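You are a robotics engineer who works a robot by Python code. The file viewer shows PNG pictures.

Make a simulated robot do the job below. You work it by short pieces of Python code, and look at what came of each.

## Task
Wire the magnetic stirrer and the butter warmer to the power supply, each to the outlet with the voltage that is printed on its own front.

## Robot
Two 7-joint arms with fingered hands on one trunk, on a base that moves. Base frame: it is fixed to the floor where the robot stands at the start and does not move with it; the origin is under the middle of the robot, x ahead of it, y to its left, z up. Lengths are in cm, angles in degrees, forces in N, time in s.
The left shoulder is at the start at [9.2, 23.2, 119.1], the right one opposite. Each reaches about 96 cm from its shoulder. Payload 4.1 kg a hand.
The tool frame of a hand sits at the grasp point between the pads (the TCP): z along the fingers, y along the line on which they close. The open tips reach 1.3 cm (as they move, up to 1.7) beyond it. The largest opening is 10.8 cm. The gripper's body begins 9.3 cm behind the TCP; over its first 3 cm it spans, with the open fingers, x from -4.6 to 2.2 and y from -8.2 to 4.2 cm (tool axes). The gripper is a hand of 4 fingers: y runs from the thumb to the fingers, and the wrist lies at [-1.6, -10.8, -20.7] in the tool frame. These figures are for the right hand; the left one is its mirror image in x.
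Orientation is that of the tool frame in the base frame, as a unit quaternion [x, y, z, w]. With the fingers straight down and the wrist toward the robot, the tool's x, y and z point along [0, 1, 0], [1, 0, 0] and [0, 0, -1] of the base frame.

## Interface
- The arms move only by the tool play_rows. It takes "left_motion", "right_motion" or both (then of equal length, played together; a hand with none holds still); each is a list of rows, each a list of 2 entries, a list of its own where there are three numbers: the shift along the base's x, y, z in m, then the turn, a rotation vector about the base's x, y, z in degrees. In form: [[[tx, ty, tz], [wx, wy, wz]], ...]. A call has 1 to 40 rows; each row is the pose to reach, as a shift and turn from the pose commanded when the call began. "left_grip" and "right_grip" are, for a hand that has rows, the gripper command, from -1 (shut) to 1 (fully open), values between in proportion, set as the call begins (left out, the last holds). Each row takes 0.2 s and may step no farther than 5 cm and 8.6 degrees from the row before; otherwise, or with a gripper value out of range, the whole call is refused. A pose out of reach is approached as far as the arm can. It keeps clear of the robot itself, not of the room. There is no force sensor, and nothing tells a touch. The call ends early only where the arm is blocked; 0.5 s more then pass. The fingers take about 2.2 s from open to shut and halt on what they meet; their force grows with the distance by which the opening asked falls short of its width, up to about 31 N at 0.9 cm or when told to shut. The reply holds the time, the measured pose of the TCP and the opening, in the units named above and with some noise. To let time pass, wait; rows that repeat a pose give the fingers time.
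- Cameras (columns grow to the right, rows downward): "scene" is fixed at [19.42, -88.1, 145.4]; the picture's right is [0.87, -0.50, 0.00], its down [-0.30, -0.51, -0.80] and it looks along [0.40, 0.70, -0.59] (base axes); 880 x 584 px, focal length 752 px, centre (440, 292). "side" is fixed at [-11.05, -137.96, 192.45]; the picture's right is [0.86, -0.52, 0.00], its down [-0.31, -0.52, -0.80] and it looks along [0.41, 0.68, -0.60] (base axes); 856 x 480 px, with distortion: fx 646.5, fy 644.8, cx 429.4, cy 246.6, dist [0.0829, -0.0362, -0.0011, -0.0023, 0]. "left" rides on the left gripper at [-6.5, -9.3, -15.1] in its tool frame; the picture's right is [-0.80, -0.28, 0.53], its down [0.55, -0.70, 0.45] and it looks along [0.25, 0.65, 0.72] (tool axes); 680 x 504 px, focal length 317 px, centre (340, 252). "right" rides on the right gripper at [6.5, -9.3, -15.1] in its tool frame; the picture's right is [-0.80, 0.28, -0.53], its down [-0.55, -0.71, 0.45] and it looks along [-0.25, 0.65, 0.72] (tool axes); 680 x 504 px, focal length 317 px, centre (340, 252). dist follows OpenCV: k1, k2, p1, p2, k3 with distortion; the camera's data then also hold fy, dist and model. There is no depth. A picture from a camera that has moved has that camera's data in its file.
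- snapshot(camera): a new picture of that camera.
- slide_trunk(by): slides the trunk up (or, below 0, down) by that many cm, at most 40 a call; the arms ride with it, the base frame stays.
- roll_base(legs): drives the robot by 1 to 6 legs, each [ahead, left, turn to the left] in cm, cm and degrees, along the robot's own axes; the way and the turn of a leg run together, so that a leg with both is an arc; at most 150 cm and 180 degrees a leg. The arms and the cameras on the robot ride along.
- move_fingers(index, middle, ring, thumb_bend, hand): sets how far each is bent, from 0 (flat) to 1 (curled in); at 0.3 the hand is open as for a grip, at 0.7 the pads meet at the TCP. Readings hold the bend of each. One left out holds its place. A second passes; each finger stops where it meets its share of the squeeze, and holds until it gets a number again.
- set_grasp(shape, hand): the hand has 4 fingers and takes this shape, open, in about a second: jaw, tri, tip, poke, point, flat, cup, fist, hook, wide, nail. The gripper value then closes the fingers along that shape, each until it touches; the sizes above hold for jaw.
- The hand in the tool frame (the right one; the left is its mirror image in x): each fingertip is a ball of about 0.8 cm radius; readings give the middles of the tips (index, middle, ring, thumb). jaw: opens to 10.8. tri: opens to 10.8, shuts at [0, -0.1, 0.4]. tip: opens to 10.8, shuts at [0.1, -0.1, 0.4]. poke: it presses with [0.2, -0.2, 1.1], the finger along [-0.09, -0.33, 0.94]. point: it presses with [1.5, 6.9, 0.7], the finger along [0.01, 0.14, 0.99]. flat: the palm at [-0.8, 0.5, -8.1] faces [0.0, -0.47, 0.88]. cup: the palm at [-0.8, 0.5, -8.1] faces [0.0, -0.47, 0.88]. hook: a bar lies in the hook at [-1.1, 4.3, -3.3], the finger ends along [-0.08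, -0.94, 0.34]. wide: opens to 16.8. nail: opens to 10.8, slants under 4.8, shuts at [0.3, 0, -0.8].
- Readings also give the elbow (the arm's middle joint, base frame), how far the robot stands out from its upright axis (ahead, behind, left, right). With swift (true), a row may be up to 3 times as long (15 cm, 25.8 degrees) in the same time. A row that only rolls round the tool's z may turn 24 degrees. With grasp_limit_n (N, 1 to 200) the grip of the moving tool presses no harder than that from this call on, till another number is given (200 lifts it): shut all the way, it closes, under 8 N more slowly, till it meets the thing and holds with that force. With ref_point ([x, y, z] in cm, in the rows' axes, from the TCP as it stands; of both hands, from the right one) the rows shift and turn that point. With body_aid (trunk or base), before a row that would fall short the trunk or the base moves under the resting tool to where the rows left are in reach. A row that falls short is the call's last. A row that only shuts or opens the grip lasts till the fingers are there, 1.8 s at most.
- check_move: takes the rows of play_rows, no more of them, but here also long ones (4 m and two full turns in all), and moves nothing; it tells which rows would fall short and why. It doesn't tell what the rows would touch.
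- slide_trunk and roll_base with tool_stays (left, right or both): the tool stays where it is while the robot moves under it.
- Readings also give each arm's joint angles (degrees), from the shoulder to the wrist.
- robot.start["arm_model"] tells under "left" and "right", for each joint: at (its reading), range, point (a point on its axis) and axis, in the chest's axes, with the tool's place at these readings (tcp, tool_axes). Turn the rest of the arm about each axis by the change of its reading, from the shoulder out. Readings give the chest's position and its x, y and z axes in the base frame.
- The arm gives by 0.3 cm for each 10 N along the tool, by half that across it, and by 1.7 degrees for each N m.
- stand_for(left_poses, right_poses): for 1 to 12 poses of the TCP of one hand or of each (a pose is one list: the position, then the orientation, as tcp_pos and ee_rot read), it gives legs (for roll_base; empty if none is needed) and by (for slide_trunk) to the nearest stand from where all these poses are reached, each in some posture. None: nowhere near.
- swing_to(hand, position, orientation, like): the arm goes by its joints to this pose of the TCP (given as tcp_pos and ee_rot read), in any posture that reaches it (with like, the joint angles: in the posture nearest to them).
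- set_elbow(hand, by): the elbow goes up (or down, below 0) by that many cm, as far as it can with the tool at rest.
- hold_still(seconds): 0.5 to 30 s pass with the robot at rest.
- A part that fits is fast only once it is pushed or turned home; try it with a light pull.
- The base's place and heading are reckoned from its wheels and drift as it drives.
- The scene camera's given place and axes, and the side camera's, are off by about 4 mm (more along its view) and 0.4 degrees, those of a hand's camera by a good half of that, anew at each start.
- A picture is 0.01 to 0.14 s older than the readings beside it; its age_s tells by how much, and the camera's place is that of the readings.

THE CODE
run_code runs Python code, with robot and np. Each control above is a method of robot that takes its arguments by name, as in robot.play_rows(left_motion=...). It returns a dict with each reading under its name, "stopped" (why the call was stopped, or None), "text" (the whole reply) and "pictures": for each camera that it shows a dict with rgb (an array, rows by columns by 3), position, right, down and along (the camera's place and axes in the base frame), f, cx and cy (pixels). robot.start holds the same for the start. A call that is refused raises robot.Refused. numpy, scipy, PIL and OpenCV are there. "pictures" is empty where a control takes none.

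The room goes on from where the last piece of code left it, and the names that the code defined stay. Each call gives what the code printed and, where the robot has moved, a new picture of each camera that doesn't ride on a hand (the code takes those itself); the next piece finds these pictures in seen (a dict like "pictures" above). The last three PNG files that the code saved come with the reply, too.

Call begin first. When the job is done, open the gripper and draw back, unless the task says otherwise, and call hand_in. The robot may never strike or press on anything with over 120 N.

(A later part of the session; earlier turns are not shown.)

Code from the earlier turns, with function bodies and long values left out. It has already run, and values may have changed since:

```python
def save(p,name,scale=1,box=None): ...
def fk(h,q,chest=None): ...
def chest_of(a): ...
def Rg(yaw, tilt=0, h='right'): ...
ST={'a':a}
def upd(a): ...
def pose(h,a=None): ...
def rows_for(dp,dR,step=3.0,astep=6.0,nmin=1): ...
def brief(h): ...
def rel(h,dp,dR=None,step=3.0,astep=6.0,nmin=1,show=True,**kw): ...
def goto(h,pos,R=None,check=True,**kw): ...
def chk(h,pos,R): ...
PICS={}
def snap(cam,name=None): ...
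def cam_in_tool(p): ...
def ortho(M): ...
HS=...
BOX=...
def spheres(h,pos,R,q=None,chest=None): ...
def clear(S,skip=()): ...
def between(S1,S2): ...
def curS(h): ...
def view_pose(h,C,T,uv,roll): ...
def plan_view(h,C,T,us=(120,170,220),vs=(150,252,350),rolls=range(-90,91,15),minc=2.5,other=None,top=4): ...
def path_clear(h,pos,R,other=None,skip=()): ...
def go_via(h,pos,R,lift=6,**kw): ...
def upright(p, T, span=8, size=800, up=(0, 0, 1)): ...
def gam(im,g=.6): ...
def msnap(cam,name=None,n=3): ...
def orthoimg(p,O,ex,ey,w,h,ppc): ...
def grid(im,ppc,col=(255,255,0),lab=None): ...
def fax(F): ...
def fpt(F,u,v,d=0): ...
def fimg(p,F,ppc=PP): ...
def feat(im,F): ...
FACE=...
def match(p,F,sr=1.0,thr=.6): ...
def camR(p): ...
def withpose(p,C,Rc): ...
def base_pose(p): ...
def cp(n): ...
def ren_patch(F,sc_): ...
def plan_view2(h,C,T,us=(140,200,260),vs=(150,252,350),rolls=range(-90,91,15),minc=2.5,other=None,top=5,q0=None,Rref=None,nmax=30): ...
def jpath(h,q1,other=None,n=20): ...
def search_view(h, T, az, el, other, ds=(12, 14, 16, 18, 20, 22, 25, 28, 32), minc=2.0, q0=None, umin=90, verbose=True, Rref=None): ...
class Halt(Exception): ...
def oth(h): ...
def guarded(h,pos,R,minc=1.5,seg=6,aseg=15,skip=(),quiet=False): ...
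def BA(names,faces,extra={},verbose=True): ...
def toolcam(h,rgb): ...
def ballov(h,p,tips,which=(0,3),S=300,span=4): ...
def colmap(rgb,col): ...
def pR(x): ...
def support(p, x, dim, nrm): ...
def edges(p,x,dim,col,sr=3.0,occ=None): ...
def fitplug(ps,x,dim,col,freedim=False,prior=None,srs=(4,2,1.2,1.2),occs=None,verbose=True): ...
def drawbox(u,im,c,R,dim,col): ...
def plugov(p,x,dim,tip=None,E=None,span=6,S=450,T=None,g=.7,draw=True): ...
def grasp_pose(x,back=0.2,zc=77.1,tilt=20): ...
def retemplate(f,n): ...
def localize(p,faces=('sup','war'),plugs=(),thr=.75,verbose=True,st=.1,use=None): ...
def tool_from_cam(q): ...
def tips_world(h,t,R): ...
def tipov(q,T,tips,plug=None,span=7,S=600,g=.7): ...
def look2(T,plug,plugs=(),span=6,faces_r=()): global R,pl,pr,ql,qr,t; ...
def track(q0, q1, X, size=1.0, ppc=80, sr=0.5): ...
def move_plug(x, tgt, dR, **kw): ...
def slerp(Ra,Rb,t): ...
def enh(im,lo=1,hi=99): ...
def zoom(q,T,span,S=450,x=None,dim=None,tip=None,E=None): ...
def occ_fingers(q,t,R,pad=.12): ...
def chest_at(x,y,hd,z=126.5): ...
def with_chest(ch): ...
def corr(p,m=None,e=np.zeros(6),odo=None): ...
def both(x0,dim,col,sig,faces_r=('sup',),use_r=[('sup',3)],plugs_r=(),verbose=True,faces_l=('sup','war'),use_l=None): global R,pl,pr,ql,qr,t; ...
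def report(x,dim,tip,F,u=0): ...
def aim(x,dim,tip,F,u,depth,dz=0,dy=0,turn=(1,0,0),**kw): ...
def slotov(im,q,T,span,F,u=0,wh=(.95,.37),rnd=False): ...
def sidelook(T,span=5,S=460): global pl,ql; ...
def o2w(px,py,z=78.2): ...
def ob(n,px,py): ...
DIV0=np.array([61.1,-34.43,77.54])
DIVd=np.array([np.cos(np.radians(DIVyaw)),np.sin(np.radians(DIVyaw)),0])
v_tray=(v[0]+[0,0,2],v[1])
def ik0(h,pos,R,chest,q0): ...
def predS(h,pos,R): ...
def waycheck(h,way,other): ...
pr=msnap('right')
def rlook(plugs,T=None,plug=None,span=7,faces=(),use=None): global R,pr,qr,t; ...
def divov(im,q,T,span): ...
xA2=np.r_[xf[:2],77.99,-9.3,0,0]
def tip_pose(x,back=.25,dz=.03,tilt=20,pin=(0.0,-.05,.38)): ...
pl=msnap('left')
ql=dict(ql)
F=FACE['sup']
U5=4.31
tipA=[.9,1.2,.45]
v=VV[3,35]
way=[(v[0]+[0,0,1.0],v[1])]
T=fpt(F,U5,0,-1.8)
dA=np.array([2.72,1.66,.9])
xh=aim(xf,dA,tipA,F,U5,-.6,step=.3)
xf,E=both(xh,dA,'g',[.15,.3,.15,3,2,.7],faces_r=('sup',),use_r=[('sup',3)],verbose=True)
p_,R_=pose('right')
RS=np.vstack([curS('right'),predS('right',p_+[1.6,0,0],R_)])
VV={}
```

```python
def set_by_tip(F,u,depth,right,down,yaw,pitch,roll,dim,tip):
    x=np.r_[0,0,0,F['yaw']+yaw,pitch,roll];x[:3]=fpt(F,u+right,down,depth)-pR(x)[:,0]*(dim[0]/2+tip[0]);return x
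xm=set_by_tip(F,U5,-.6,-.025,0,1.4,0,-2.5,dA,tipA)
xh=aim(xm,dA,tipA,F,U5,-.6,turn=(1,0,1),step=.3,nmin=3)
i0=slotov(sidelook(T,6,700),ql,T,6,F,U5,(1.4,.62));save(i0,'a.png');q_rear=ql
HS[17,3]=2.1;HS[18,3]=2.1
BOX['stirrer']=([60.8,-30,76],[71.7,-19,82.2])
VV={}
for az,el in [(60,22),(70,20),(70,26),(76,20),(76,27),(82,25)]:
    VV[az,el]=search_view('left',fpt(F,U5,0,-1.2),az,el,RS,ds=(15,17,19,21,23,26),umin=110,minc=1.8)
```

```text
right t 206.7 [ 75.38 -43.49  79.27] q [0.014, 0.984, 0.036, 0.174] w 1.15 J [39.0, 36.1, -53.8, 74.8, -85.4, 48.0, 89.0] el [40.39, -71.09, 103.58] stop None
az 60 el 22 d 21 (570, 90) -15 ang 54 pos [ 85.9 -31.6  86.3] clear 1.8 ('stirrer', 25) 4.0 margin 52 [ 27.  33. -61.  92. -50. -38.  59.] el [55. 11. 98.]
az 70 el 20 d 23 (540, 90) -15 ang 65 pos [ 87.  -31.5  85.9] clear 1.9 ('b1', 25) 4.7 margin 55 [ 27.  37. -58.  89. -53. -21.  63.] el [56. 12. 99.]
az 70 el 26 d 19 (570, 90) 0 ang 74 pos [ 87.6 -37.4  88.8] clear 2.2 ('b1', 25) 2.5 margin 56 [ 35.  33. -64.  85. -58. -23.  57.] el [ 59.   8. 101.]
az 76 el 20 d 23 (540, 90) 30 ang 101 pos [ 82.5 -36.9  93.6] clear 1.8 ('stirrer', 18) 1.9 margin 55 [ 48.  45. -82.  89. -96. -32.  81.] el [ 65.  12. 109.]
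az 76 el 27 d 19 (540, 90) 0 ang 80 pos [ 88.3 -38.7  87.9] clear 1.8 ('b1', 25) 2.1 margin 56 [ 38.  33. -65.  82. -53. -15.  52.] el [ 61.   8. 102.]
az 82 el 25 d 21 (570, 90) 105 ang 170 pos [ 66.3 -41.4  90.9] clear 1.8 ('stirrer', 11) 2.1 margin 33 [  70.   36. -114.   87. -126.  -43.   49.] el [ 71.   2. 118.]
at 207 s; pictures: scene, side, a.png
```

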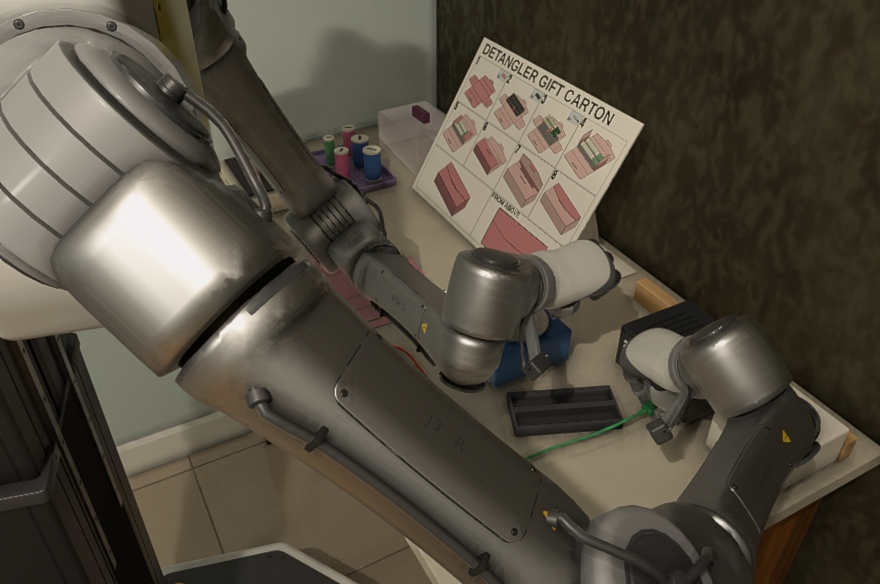

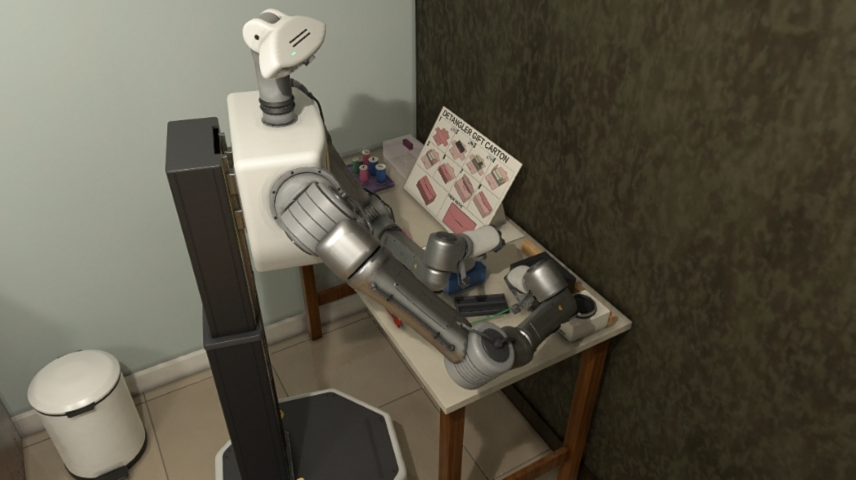

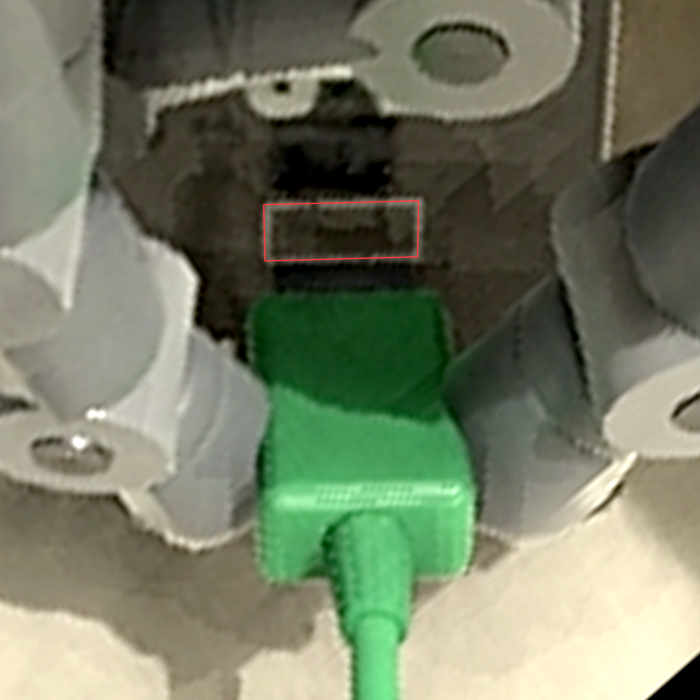

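```python
v=VV[70,26];v_sideA=v;pL,RL=pose('left')
way=[(np.array([78,-30,92.]),slerp(RL,v[1],.45)),(np.array([86,-35,92.]),slerp(RL,v[1],.9)),(v[0]+[0,0,.3],v[1])]
waycheck('left',way,curS('right'))
for w in way: guarded('left',*w)
pl=msnap('left',n=4)
ql=localize(pl,st=.15)
T=fpt(F,U5,-.3,-1.3)
save(pl,'b.png',1.5)
save(np.hstack([zoom(ql,T,6,700),slotov(zoom(ql,T,6,700,xh,dA,tipA),ql,T,6,F,U5,(1.4,.62))]),'a.png')
```

```text
[ 78. -30.  92.] (np.float64(4.6), 'stirrer', 1) 4.5 margin 9 [ 33.  30. -75. 110. -39. -85.  52.] elbow [58.  7. 98.]
[ 86. -35.  92.] (np.float64(6.2), 'stirrer', 18) 5.9 margin 35 [ 44.  41. -80.  97. -46. -44.  61.] elbow [ 63.  10. 106.]
[ 87.6 -37.4  89.1] (np.float64(2.3), 'b1', 25) 3.4 margin 49 [ 45.  38. -78.  86. -58. -32.  70.] elbow [ 64.   9. 106.]
left t 209.5 [ 77.9  -30.13  92.02] q [0.802, 0.417, 0.42, 0.077] w 2.16 J [29.9, 28.2, -71.5, 110.4, -40.9, -83.4, 49.3] el [55.87, 6.55, 97.06] stop None
  min clearance 4.8 now (np.float64(7.9), 'supply', 1) 6.9
left t 212.2 [ 85.97 -34.98  91.94] q [0.852, 0.15, 0.475, 0.161] w 2.16 J [41.2, 40.1, -75.8, 97.7, -45.9, -42.4, 57.0] el [62.41, 11.07, 105.12] stop None
  min clearance 5.8 now (np.float64(6.1), 'stirrer', 18) 6.0
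left t 213.2 [ 87.74 -37.35  89.18] q [0.853, 0.088, 0.482, 0.178] w 2.16 J [41.7, 37.4, -74.1, 86.6, -58.2, -30.0, 66.2] el [62.41, 8.85, 104.12] stop None
  min clearance 2.5 now (np.float64(2.5), 'b1', 25) 3.6
left e [ 0.006  0.008 -0.009 -0.108 -0.001  0.046] [('sup', 0, 0.96, 0.1), ('sup', 1, 0.91, 0.1), ('sup', 2, 0.95, 0.0), ('sup', 4, 0.9, 0.2), ('sup', 5, 0.75, 1.0), ('sup', 6, 0.81, 1.0)] []
at 214 s; pictures: scene, side, b.png, a.png
```

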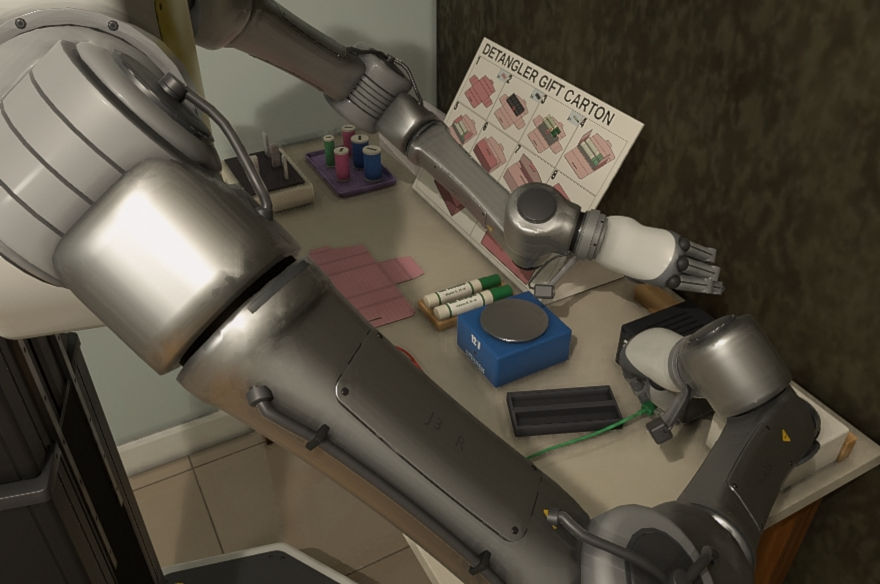

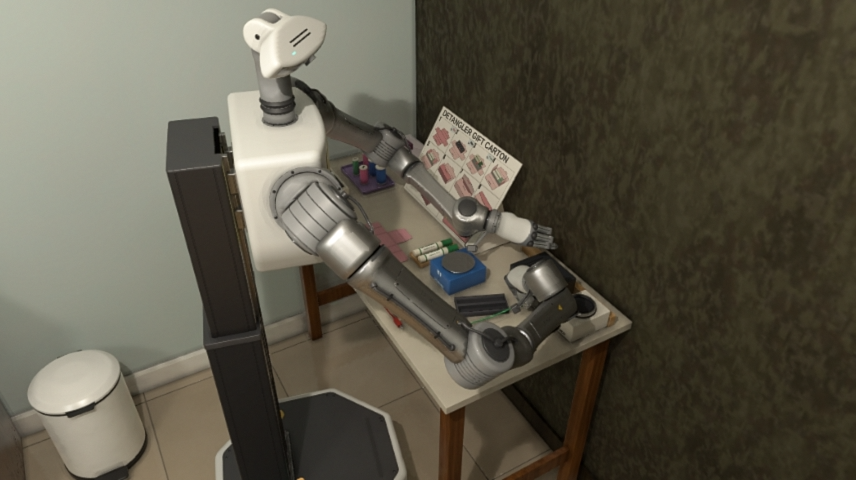

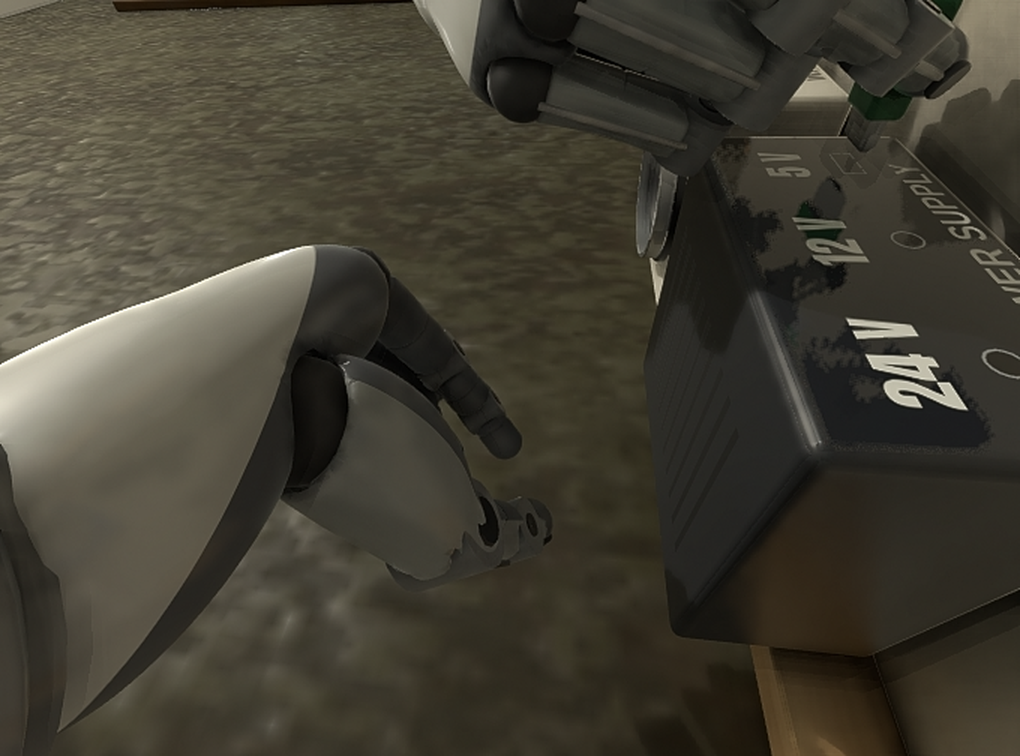

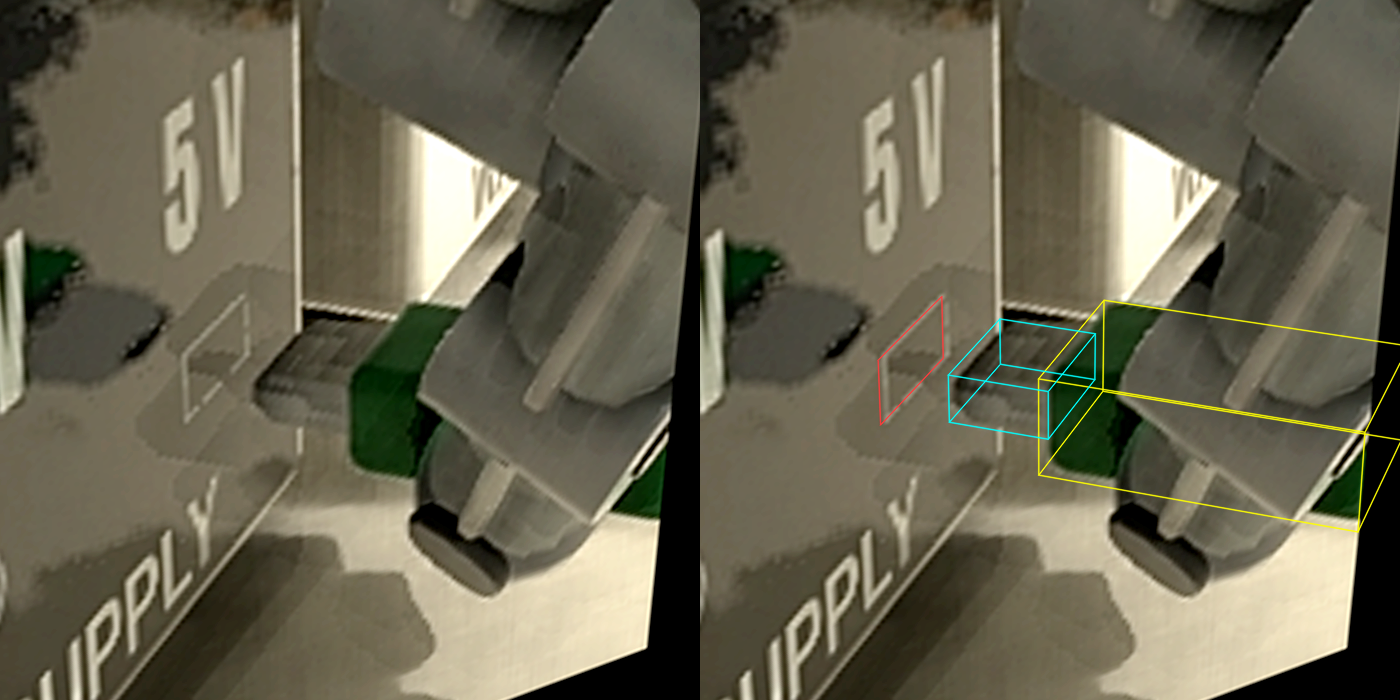

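```python
n_,ex_,ey_=fax(F)
T=fpt(F,U5,-.1,-.9)
ims=[];P1=fpt(F,U5-.6,0,-1.6);P2=fpt(F,U5-2.6,-1.2,-3.0)
for d in ([.4,.03,.04],[.35,0,0],[.3,0,0]):
    q0=ql
    rel('right',d[0]*n_+d[1]*ex_+d[2]*ey_,step=.1)
    ims.append(sidelook(T,4.5,460));print('plug',track(q0,ql,P1,.9,sr=.55),'hub',track(q0,ql,P2,1.5,sr=.55),ST['a']['right_fingertips'][0],ST['a']['right_fingertips'][3])
    P1=P1+d[0]*n_;P2=P2+d[0]*n_
save(np.hstack(ims),'a.png')
```

```text
right t 214.7 [ 75.85 -43.54  79.16] q [0.014, 0.984, 0.036, 0.174] w 1.15 J [39.3, 35.7, -53.7, 74.0, -85.2, 48.2, 88.6] el [40.91, -70.86, 103.72] stop None
plug (np.float64(-0.388), np.float64(-0.025), 0.88) hub (np.float64(-0.362), np.float64(-0.025), 0.89) [0.04, 1.33, 0.45] [0.01, -1.31, 0.17]
right t 216.0 [ 76.12 -43.47  79.2 ] q [0.014, 0.984, 0.036, 0.174] w 1.15 J [39.6, 35.4, -53.7, 73.3, -85.0, 48.4, 88.2] el [40.75, -70.97, 103.88] stop None
plug (np.float64(-0.288), np.float64(-0.025), 0.86) hub (np.float64(-0.275), np.float64(-0.025), 0.86) [0.04, 1.33, 0.45] [0.01, -1.31, 0.17]
right t 216.8 [ 76.28 -43.54  79.13] q [0.014, 0.984, 0.035, 0.172] w 1.15 J [39.8, 35.2, -53.6, 72.7, -84.8, 48.6, 87.8] el [40.78, -70.54, 103.76] stop None
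plug (np.float64(-0.162), np.float64(-0.038), 0.9) hub (np.float64(-0.15), np.float64(-0.025), 0.89) [0.04, 1.33, 0.45] [0.01, -1.31, 0.17]
at 217 s; pictures: scene, side, a.png
```

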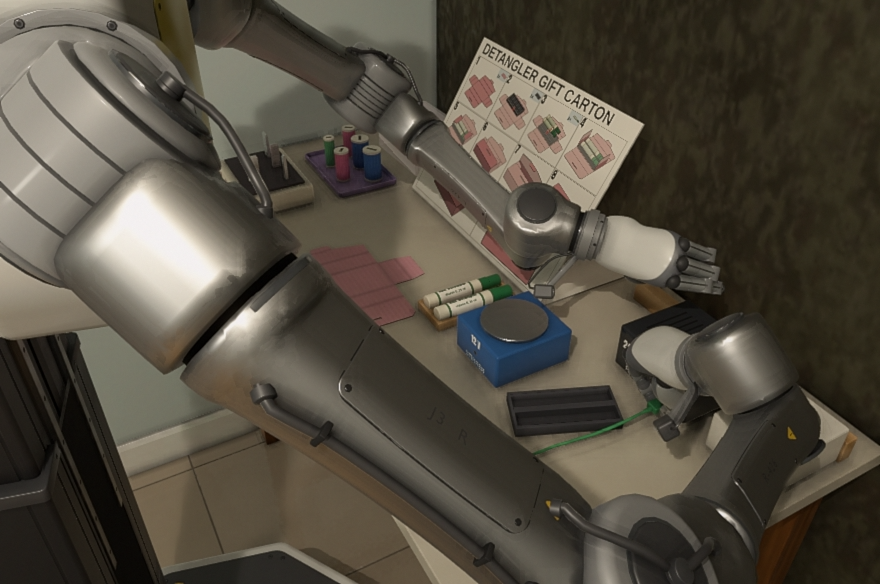

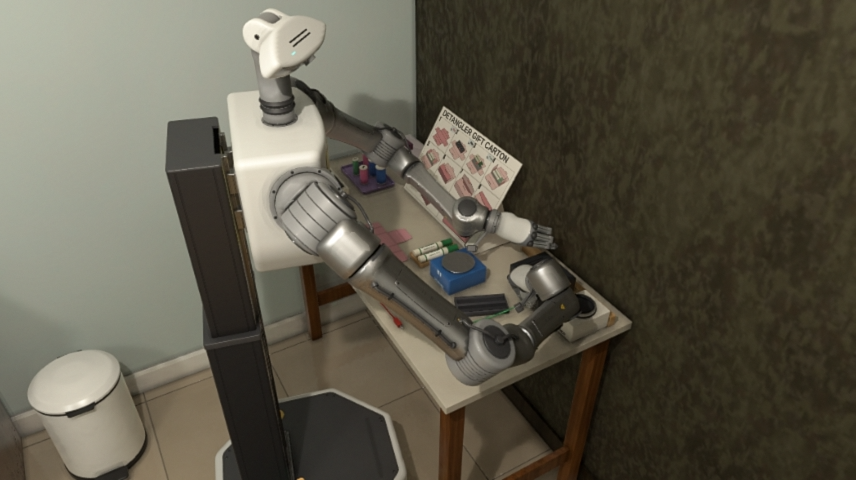

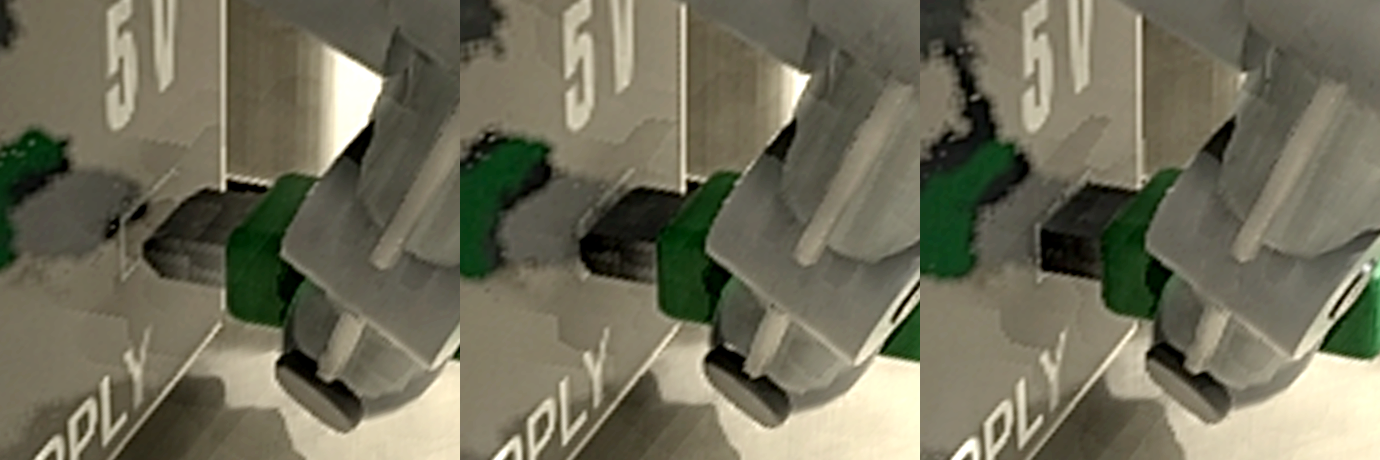

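```python
ims=[];P1=fpt(F,U5-.6,0,-.75);P2=fpt(F,U5-2.6,-1.2,-2.1)
for d in ([.3,0,0],[.3,0,0],[.3,0,0]):
    q0=ql
    rel('right',d[0]*n_+d[1]*ex_+d[2]*ey_,step=.1)
    ims.append(sidelook(T,4.5,460));tr=track(q0,ql,P2,1.5,sr=.75);print('plug',track(q0,ql,P1,.7,sr=.75),'hub',tr,'text',track(q0,ql,fpt(F,0,-1.85),1.5),ST['a']['right_fingertips'][0],ST['a']['right_fingertips'][3])
    P1=P1-tr[0]*n_;P2=P2-tr[0]*n_
save(np.hstack(ims),'a.png')
```

```text
right t 217.9 [ 76.49 -43.64  79.13] q [0.014, 0.984, 0.035, 0.172] w 1.15 J [40.0, 34.9, -53.6, 72.1, -84.6, 48.8, 87.5] el [41.43, -70.4, 103.69] stop None
plug (np.float64(-0.2), np.float64(-0.038), 0.89) hub (np.float64(-0.175), np.float64(-0.025), 0.9) text (np.float64(-0.012), np.float64(0.012), 0.94) [0.04, 1.33, 0.45] [0.01, -1.31, 0.17]
right t 218.6 [ 76.68 -43.65  79.06] q [0.014, 0.984, 0.035, 0.171] w 1.15 J [40.3, 34.6, -53.6, 71.4, -84.4, 49.0, 87.3] el [41.37, -70.15, 103.57] stop None
plug (np.float64(-0.225), np.float64(-0.038), 0.9) hub (np.float64(-0.2), np.float64(-0.038), 0.9) text (np.float64(-0.075), np.float64(-0.012), 0.97) [0.04, 1.33, 0.45] [0.01, -1.31, 0.17]
right t 219.4 [ 77.12 -43.64  79.13] q [0.014, 0.984, 0.035, 0.171] w 1.15 J [40.5, 34.3, -53.5, 70.6, -84.1, 49.2, 86.9] el [41.72, -70.14, 103.89] stop None
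plug (np.float64(-0.3), np.float64(0.025), 0.68) hub (np.float64(-0.288), np.float64(-0.038), 0.83) text (np.float64(0.012), np.float64(0.0), 0.95) [0.32, 1.33, 0.47] [0.01, -1.31, 0.17]
at 219 s; pictures: scene, side, a.png
```

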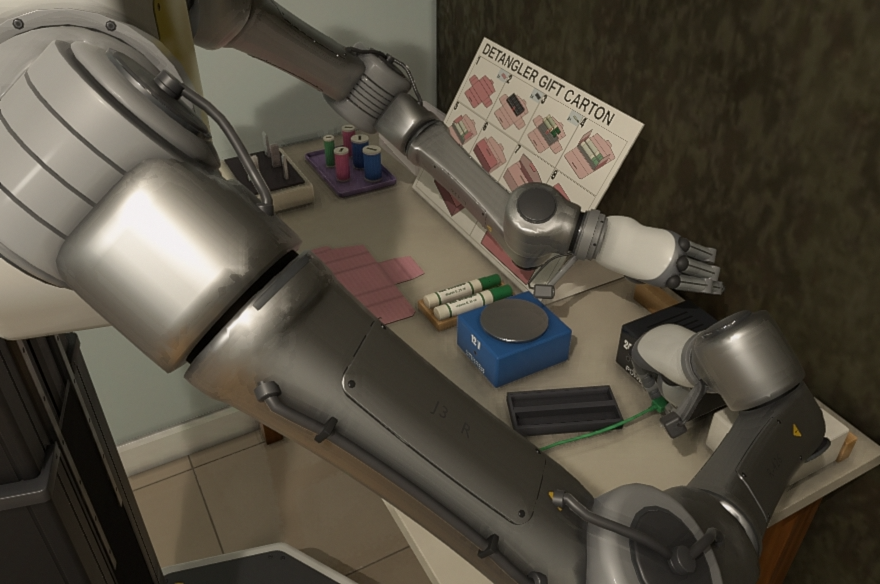

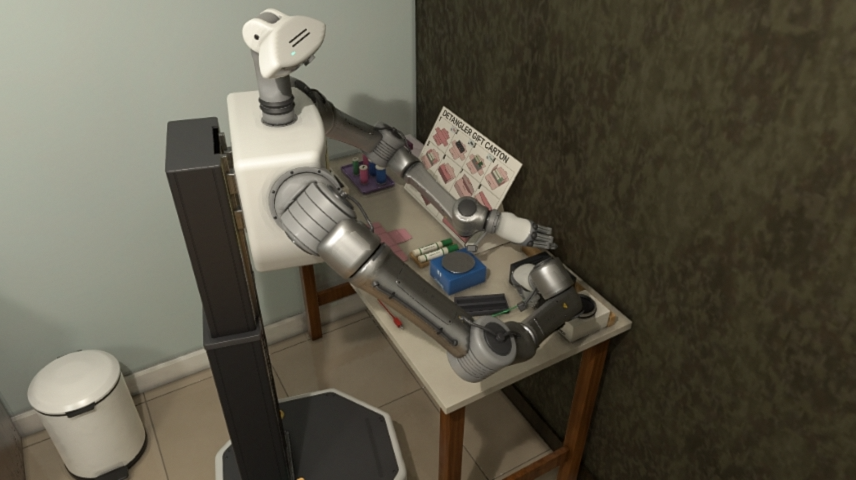

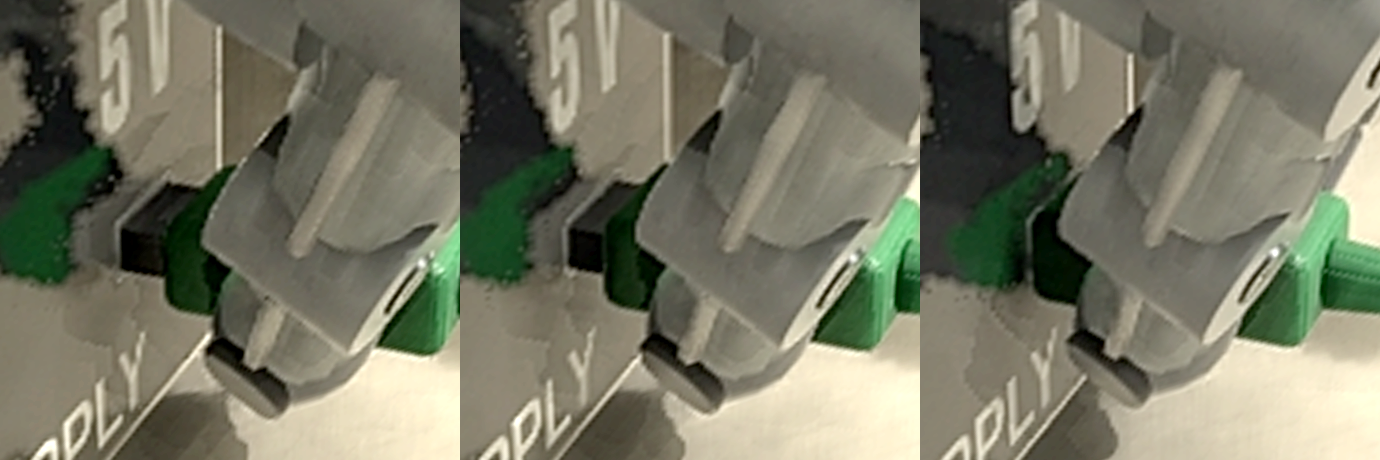

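```python
ims=[zoom(ql,T,4.5,460)];P3=fpt(F,U5-.3,0,-2.6)
for d in ([.2,0,0],[.2,0,0]):
    q0=ql
    rel('right',d[0]*n_,step=.1)
    ims.append(sidelook(T,4.5,460));print('plug rear',track(q0,ql,P3,1.0),'hub',track(q0,ql,P2,1.5),'text',track(q0,ql,fpt(F,0,-1.85),1.5),ST['a']['right_fingertips'][0],ST['a']['right_fingertips'][3])
save(np.hstack(ims),'a.png')
```

```text
right t 220.1 [ 77.1  -43.78  79.19] q [0.013, 0.985, 0.036, 0.171] w 1.15 J [40.6, 34.2, -53.5, 70.3, -84.0, 49.3, 86.7] el [41.69, -70.15, 103.81] stop None
plug rear (np.float64(-0.088), np.float64(-0.012), 0.97) hub (np.float64(-0.075), np.float64(-0.012), 0.97) text (np.float64(0.0), np.float64(0.0), 0.99) [0.32, 1.33, 0.47] [0.01, -1.31, 0.17]
right t 220.7 [ 77.14 -43.78  79.21] q [0.013, 0.985, 0.036, 0.17] w 1.15 J [40.7, 34.0, -53.5, 70.0, -83.9, 49.4, 86.6] el [41.82, -69.94, 103.78] stop None
plug rear (np.float64(-0.062), np.float64(0.0), 0.95) hub (np.float64(-0.062), np.float64(0.0), 0.98) text (np.float64(-0.038), np.float64(0.012), 0.99) [0.32, 1.33, 0.47] [0.01, -1.31, 0.17]
at 221 s; pictures: scene, side, a.png
```

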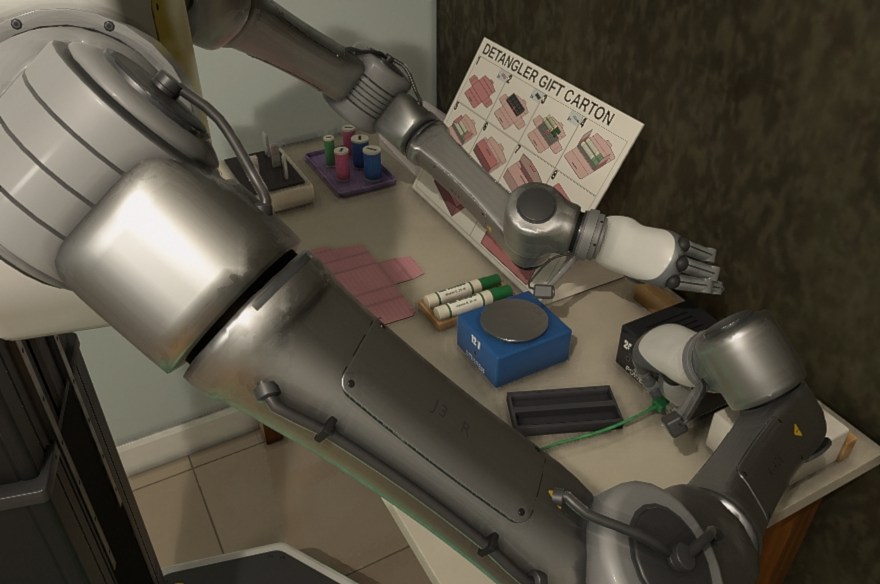

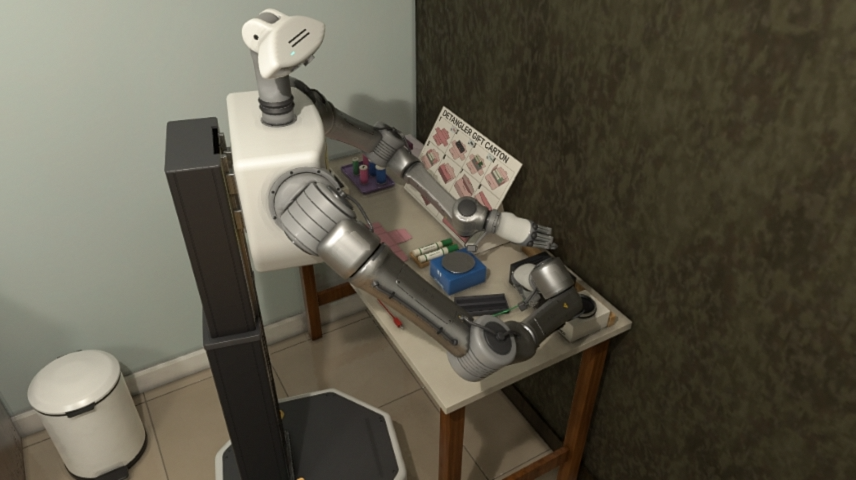

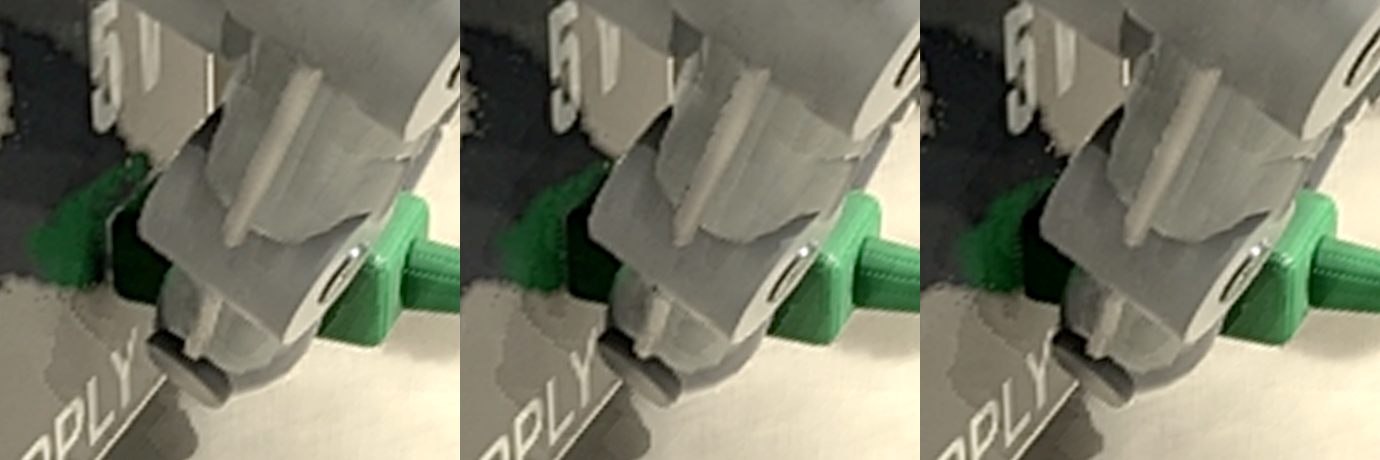

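```python
q00=ql;ims=[]
for d in (-.35,-.2,-.15):
    rel('right',d*n_,step=.1,show=False)
    ims.append(sidelook(T,4.5,460));print(d,'plug rear',track(q00,ql,P3,1.0),'hub',track(q00,ql,P2,1.5),'knuckle',track(q00,ql,fpt(F,U5-4,-6.5,-3),2),'text',track(q00,ql,fpt(F,0,-1.85),1.5),ST['a']['right_fingertips'][0],pose('right')[0])
save(np.hstack(ims),'a.png')
```

```text
-0.35 plug rear (np.float64(0.062), np.float64(-0.012), 0.95) hub (np.float64(0.075), np.float64(-0.012), 0.98) knuckle (np.float64(0.088), np.float64(-0.025), 0.99) text (np.float64(0.05), np.float64(-0.012), 0.99) [0.32, 1.33, 0.47] [ 77.1  -43.77  79.22]
-0.2 plug rear (np.float64(0.088), np.float64(-0.05), 0.9) hub (np.float64(0.15), np.float64(-0.038), 0.96) knuckle (np.float64(0.175), np.float64(-0.05), 0.99) text (np.float64(0.075), np.float64(-0.025), 0.99) [0.13, 1.29, 0.37] [ 77.05 -43.77  79.23]
-0.15 plug rear (np.float64(0.088), np.float64(-0.075), 0.89) hub (np.float64(0.162), np.float64(-0.062), 0.95) knuckle (np.float64(0.2), np.float64(-0.075), 0.98) text (np.float64(0.088), np.float64(-0.05), 0.98) [0.13, 1.29, 0.37] [ 77.18 -43.62  79.2 ]
at 224 s; pictures: scene, side, a.png
```

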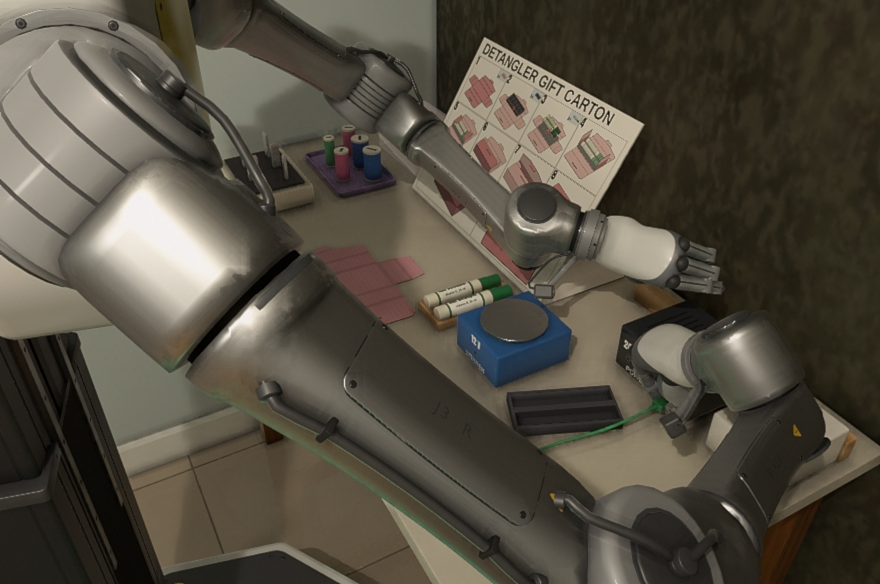

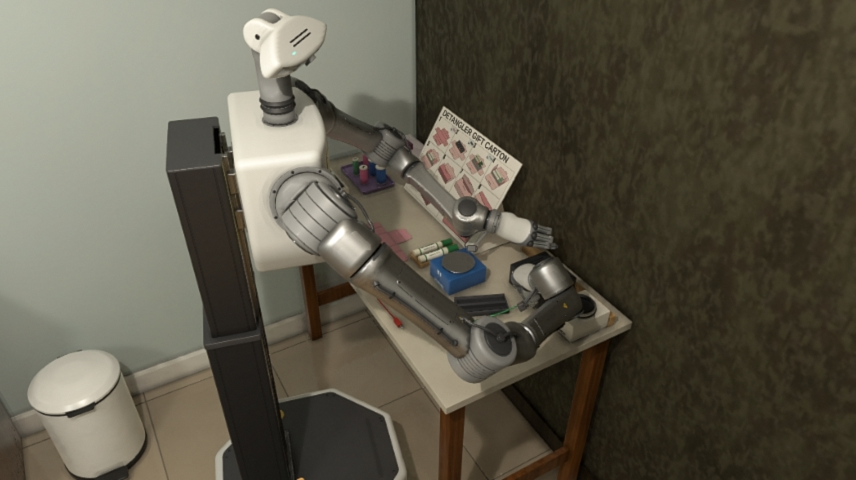

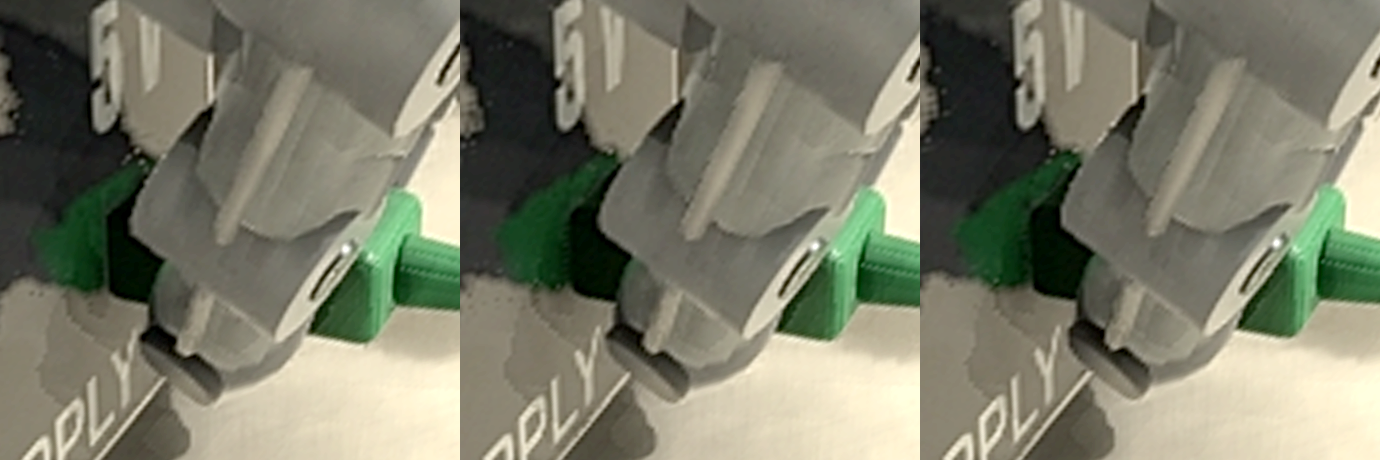

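```python
rel('right',[0,0,0],nmin=2,grip=-.5,show=False);upd(robot.hold_still(seconds=1.0))
i0=sidelook(T,6,600)
rel('right',[-.5,0,2.5],step=.5,show=False)
rel('right',[-3,-3,3],step=1.5)
i1=sidelook(T,6,600);PICS['L7']=pl
save(np.hstack([i0,i1]),'a.png')
pr=msnap('right');save(pr,'b.png',1.5)
```

```text
right t 229.1 [ 73.48 -46.62  84.9 ] q [0.014, 0.984, 0.036, 0.175] w 2.55 J [39.7, 44.1, -52.0, 84.4, -84.0, 50.6, 94.1] el [38.74, -75.3, 106.8] stop None
at 229 s; pictures: scene, side, a.png, b.png
```

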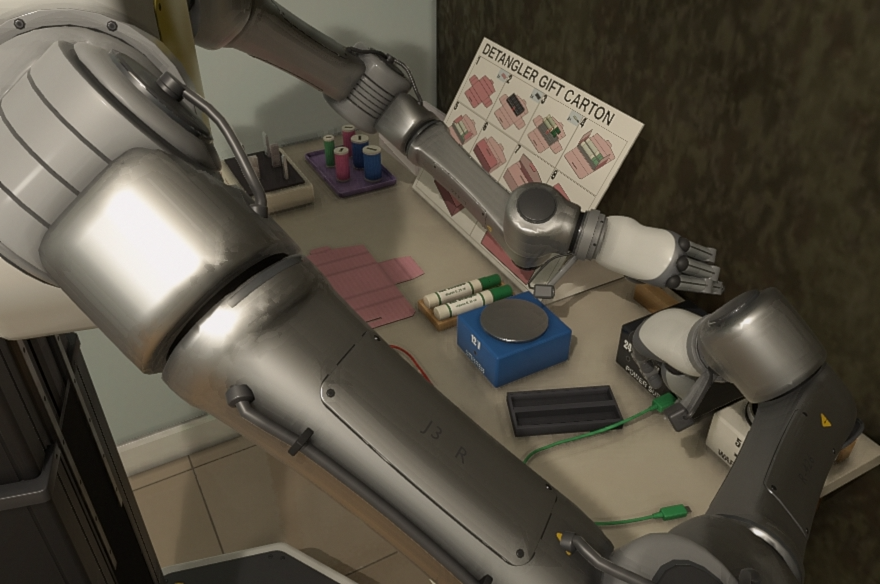

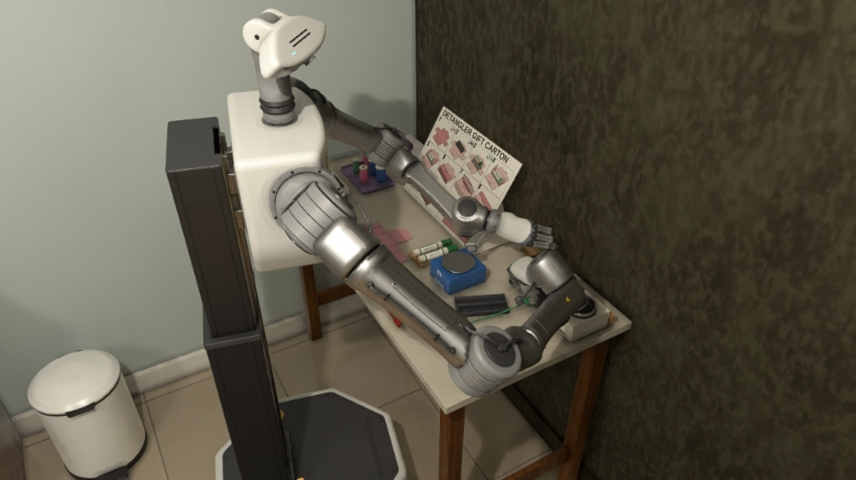

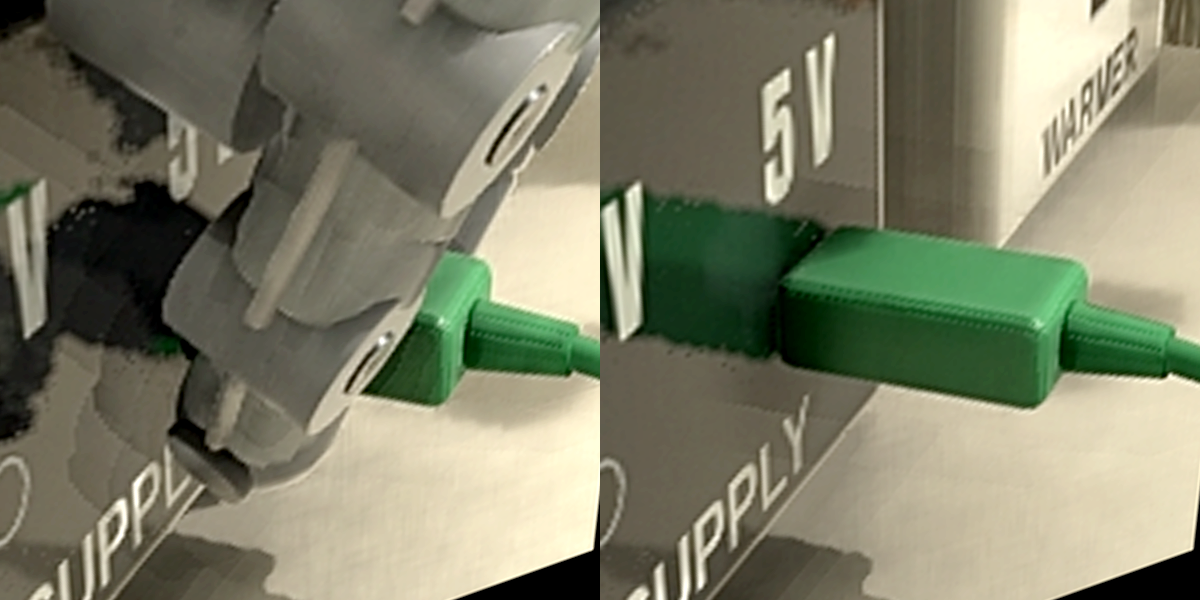

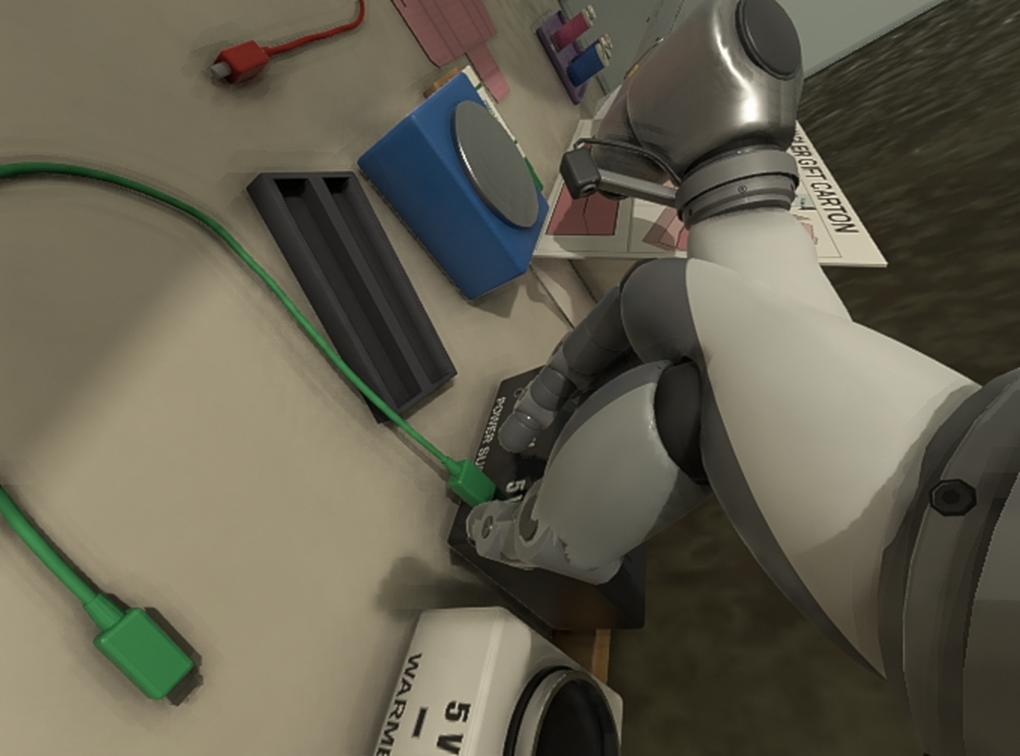

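```python
NL=np.cross([0,0,1],DIVd)
BR=DIV0+3.4*DIVd-1.5*NL+[0,0,.39];print(BR)
ch=chest_of(ST['a']);q=ST['a']['right_joint angles']
for pos,R_ in [([68,-55.7,77],Rg(65,20)),([66,-48,81],Rg(110,20)),(BR+[0,0,.5],Rg(156.5,20))]:
    q=ik0('right',np.array(pos,float),R_,ch,q);print(np.round(q),fk('right',q,ch)[2][3].round(),clear(spheres('right',np.array(pos,float),R_,q),skip=('tray','table')))
Sb=spheres('right',BR+[0,0,.5],Rg(156.5,20),q)
print(between(Sb,spheres('left',*v_tray)))
pL,RL=pose('left');v=v_tray
way=[(np.array([85,-34,93.]),slerp(RL,v[1],.1)),(np.array([72,-26,92.]),slerp(RL,v[1],.7)),v_tray]
waycheck('left',way,curS('right'))
for w in way: guarded('left',*w)
guarded('right',[68.5,-55.5,83],Rg(70,20))
upd(robot.set_grasp(shape='nail',hand='right'))
rel('right',[0,0,0],nmin=2,grip=-.55,show=False);upd(robot.hold_still(seconds=1.5))
pl=msnap('left','L8');pr=msnap('right')
save(np.hstack([pl['rgb'],pr['rgb']]),'a.png')
```

```text
[ 63.62  -37.161  77.93 ]
[  29.   53.  -53.   90. -101.   34.  118.] [ 31. -79. 106.] (np.float64(5.9), 'warmer', 9)
[ 37.  48. -57.  86. -79.  59.  73.] [ 36. -77. 107.] (np.float64(10.1), 'warmer', 2)
[ 48.  30. -68.  72. -79.  81.  43.] [ 46. -67. 106.] (np.float64(3.3), 'stirrer', 9)
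(np.float64(8.4), (np.int64(11), np.int64(7)))
[ 85. -34.  93.] (np.float64(2.9), 'b1', 25) 4.1 margin 44 [ 42.  43. -77. 100. -46. -41.  56.] elbow [ 63.  12. 106.]
[ 72. -26.  92.] (np.float64(7.2), 'stirrer', 18) 4.9 margin 23 [ 27.  35. -78. 121. -45. -84.  45.] elbow [54. 12. 98.]
[ 65.8 -21.5  89. ] (np.float64(4.6), 'stirrer', 1) 10.1 margin 17 [ 17.  30. -79. 122. -53. -98.  47.] elbow [48. 11. 94.]
left t 230.1 [ 85.03 -34.    93.09] q [0.855, 0.126, 0.476, 0.162] w 2.16 J [41.6, 43.1, -76.2, 101.4, -44.7, -41.0, 55.0] el [62.19, 12.38, 105.92] stop None
  min clearance 5.2 now (np.float64(7.3), 'stirrer', 18) 5.2
left t 233.0 [ 71.83 -26.29  91.86] q [0.823, 0.351, 0.442, 0.07] w 2.16 J [26.1, 35.4, -78.3, 121.0, -45.9, -84.3, 45.6] el [54.4, 11.64, 97.67] stop None
  min clearance 5.3 now (np.float64(7.4), 'stirrer', 2) 9.4
left t 234.8 [ 66.01 -21.38  89.03] q [0.786, 0.46, 0.413, 0.016] w 2.16 J [16.6, 30.8, -78.5, 122.3, -52.6, -97.9, 46.8] el [47.66, 11.54, 93.82] stop None
  min clearance 4.7 now (np.float64(4.7), 'stirrer', 1) 13.8
right t 236.6 [ 68.42 -55.46  82.77] q [0.173, 0.97, -0.028, 0.17] w 2.55 J [32.3, 56.5, -51.2, 95.2, -96.6, 40.1, 116.3] el [31.1, -80.07, 109.21] stop None
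  min clearance 5.3 now (np.float64(5.3), 'table', 1) 20.7
at 241 s; pictures: scene, side, a.png
```

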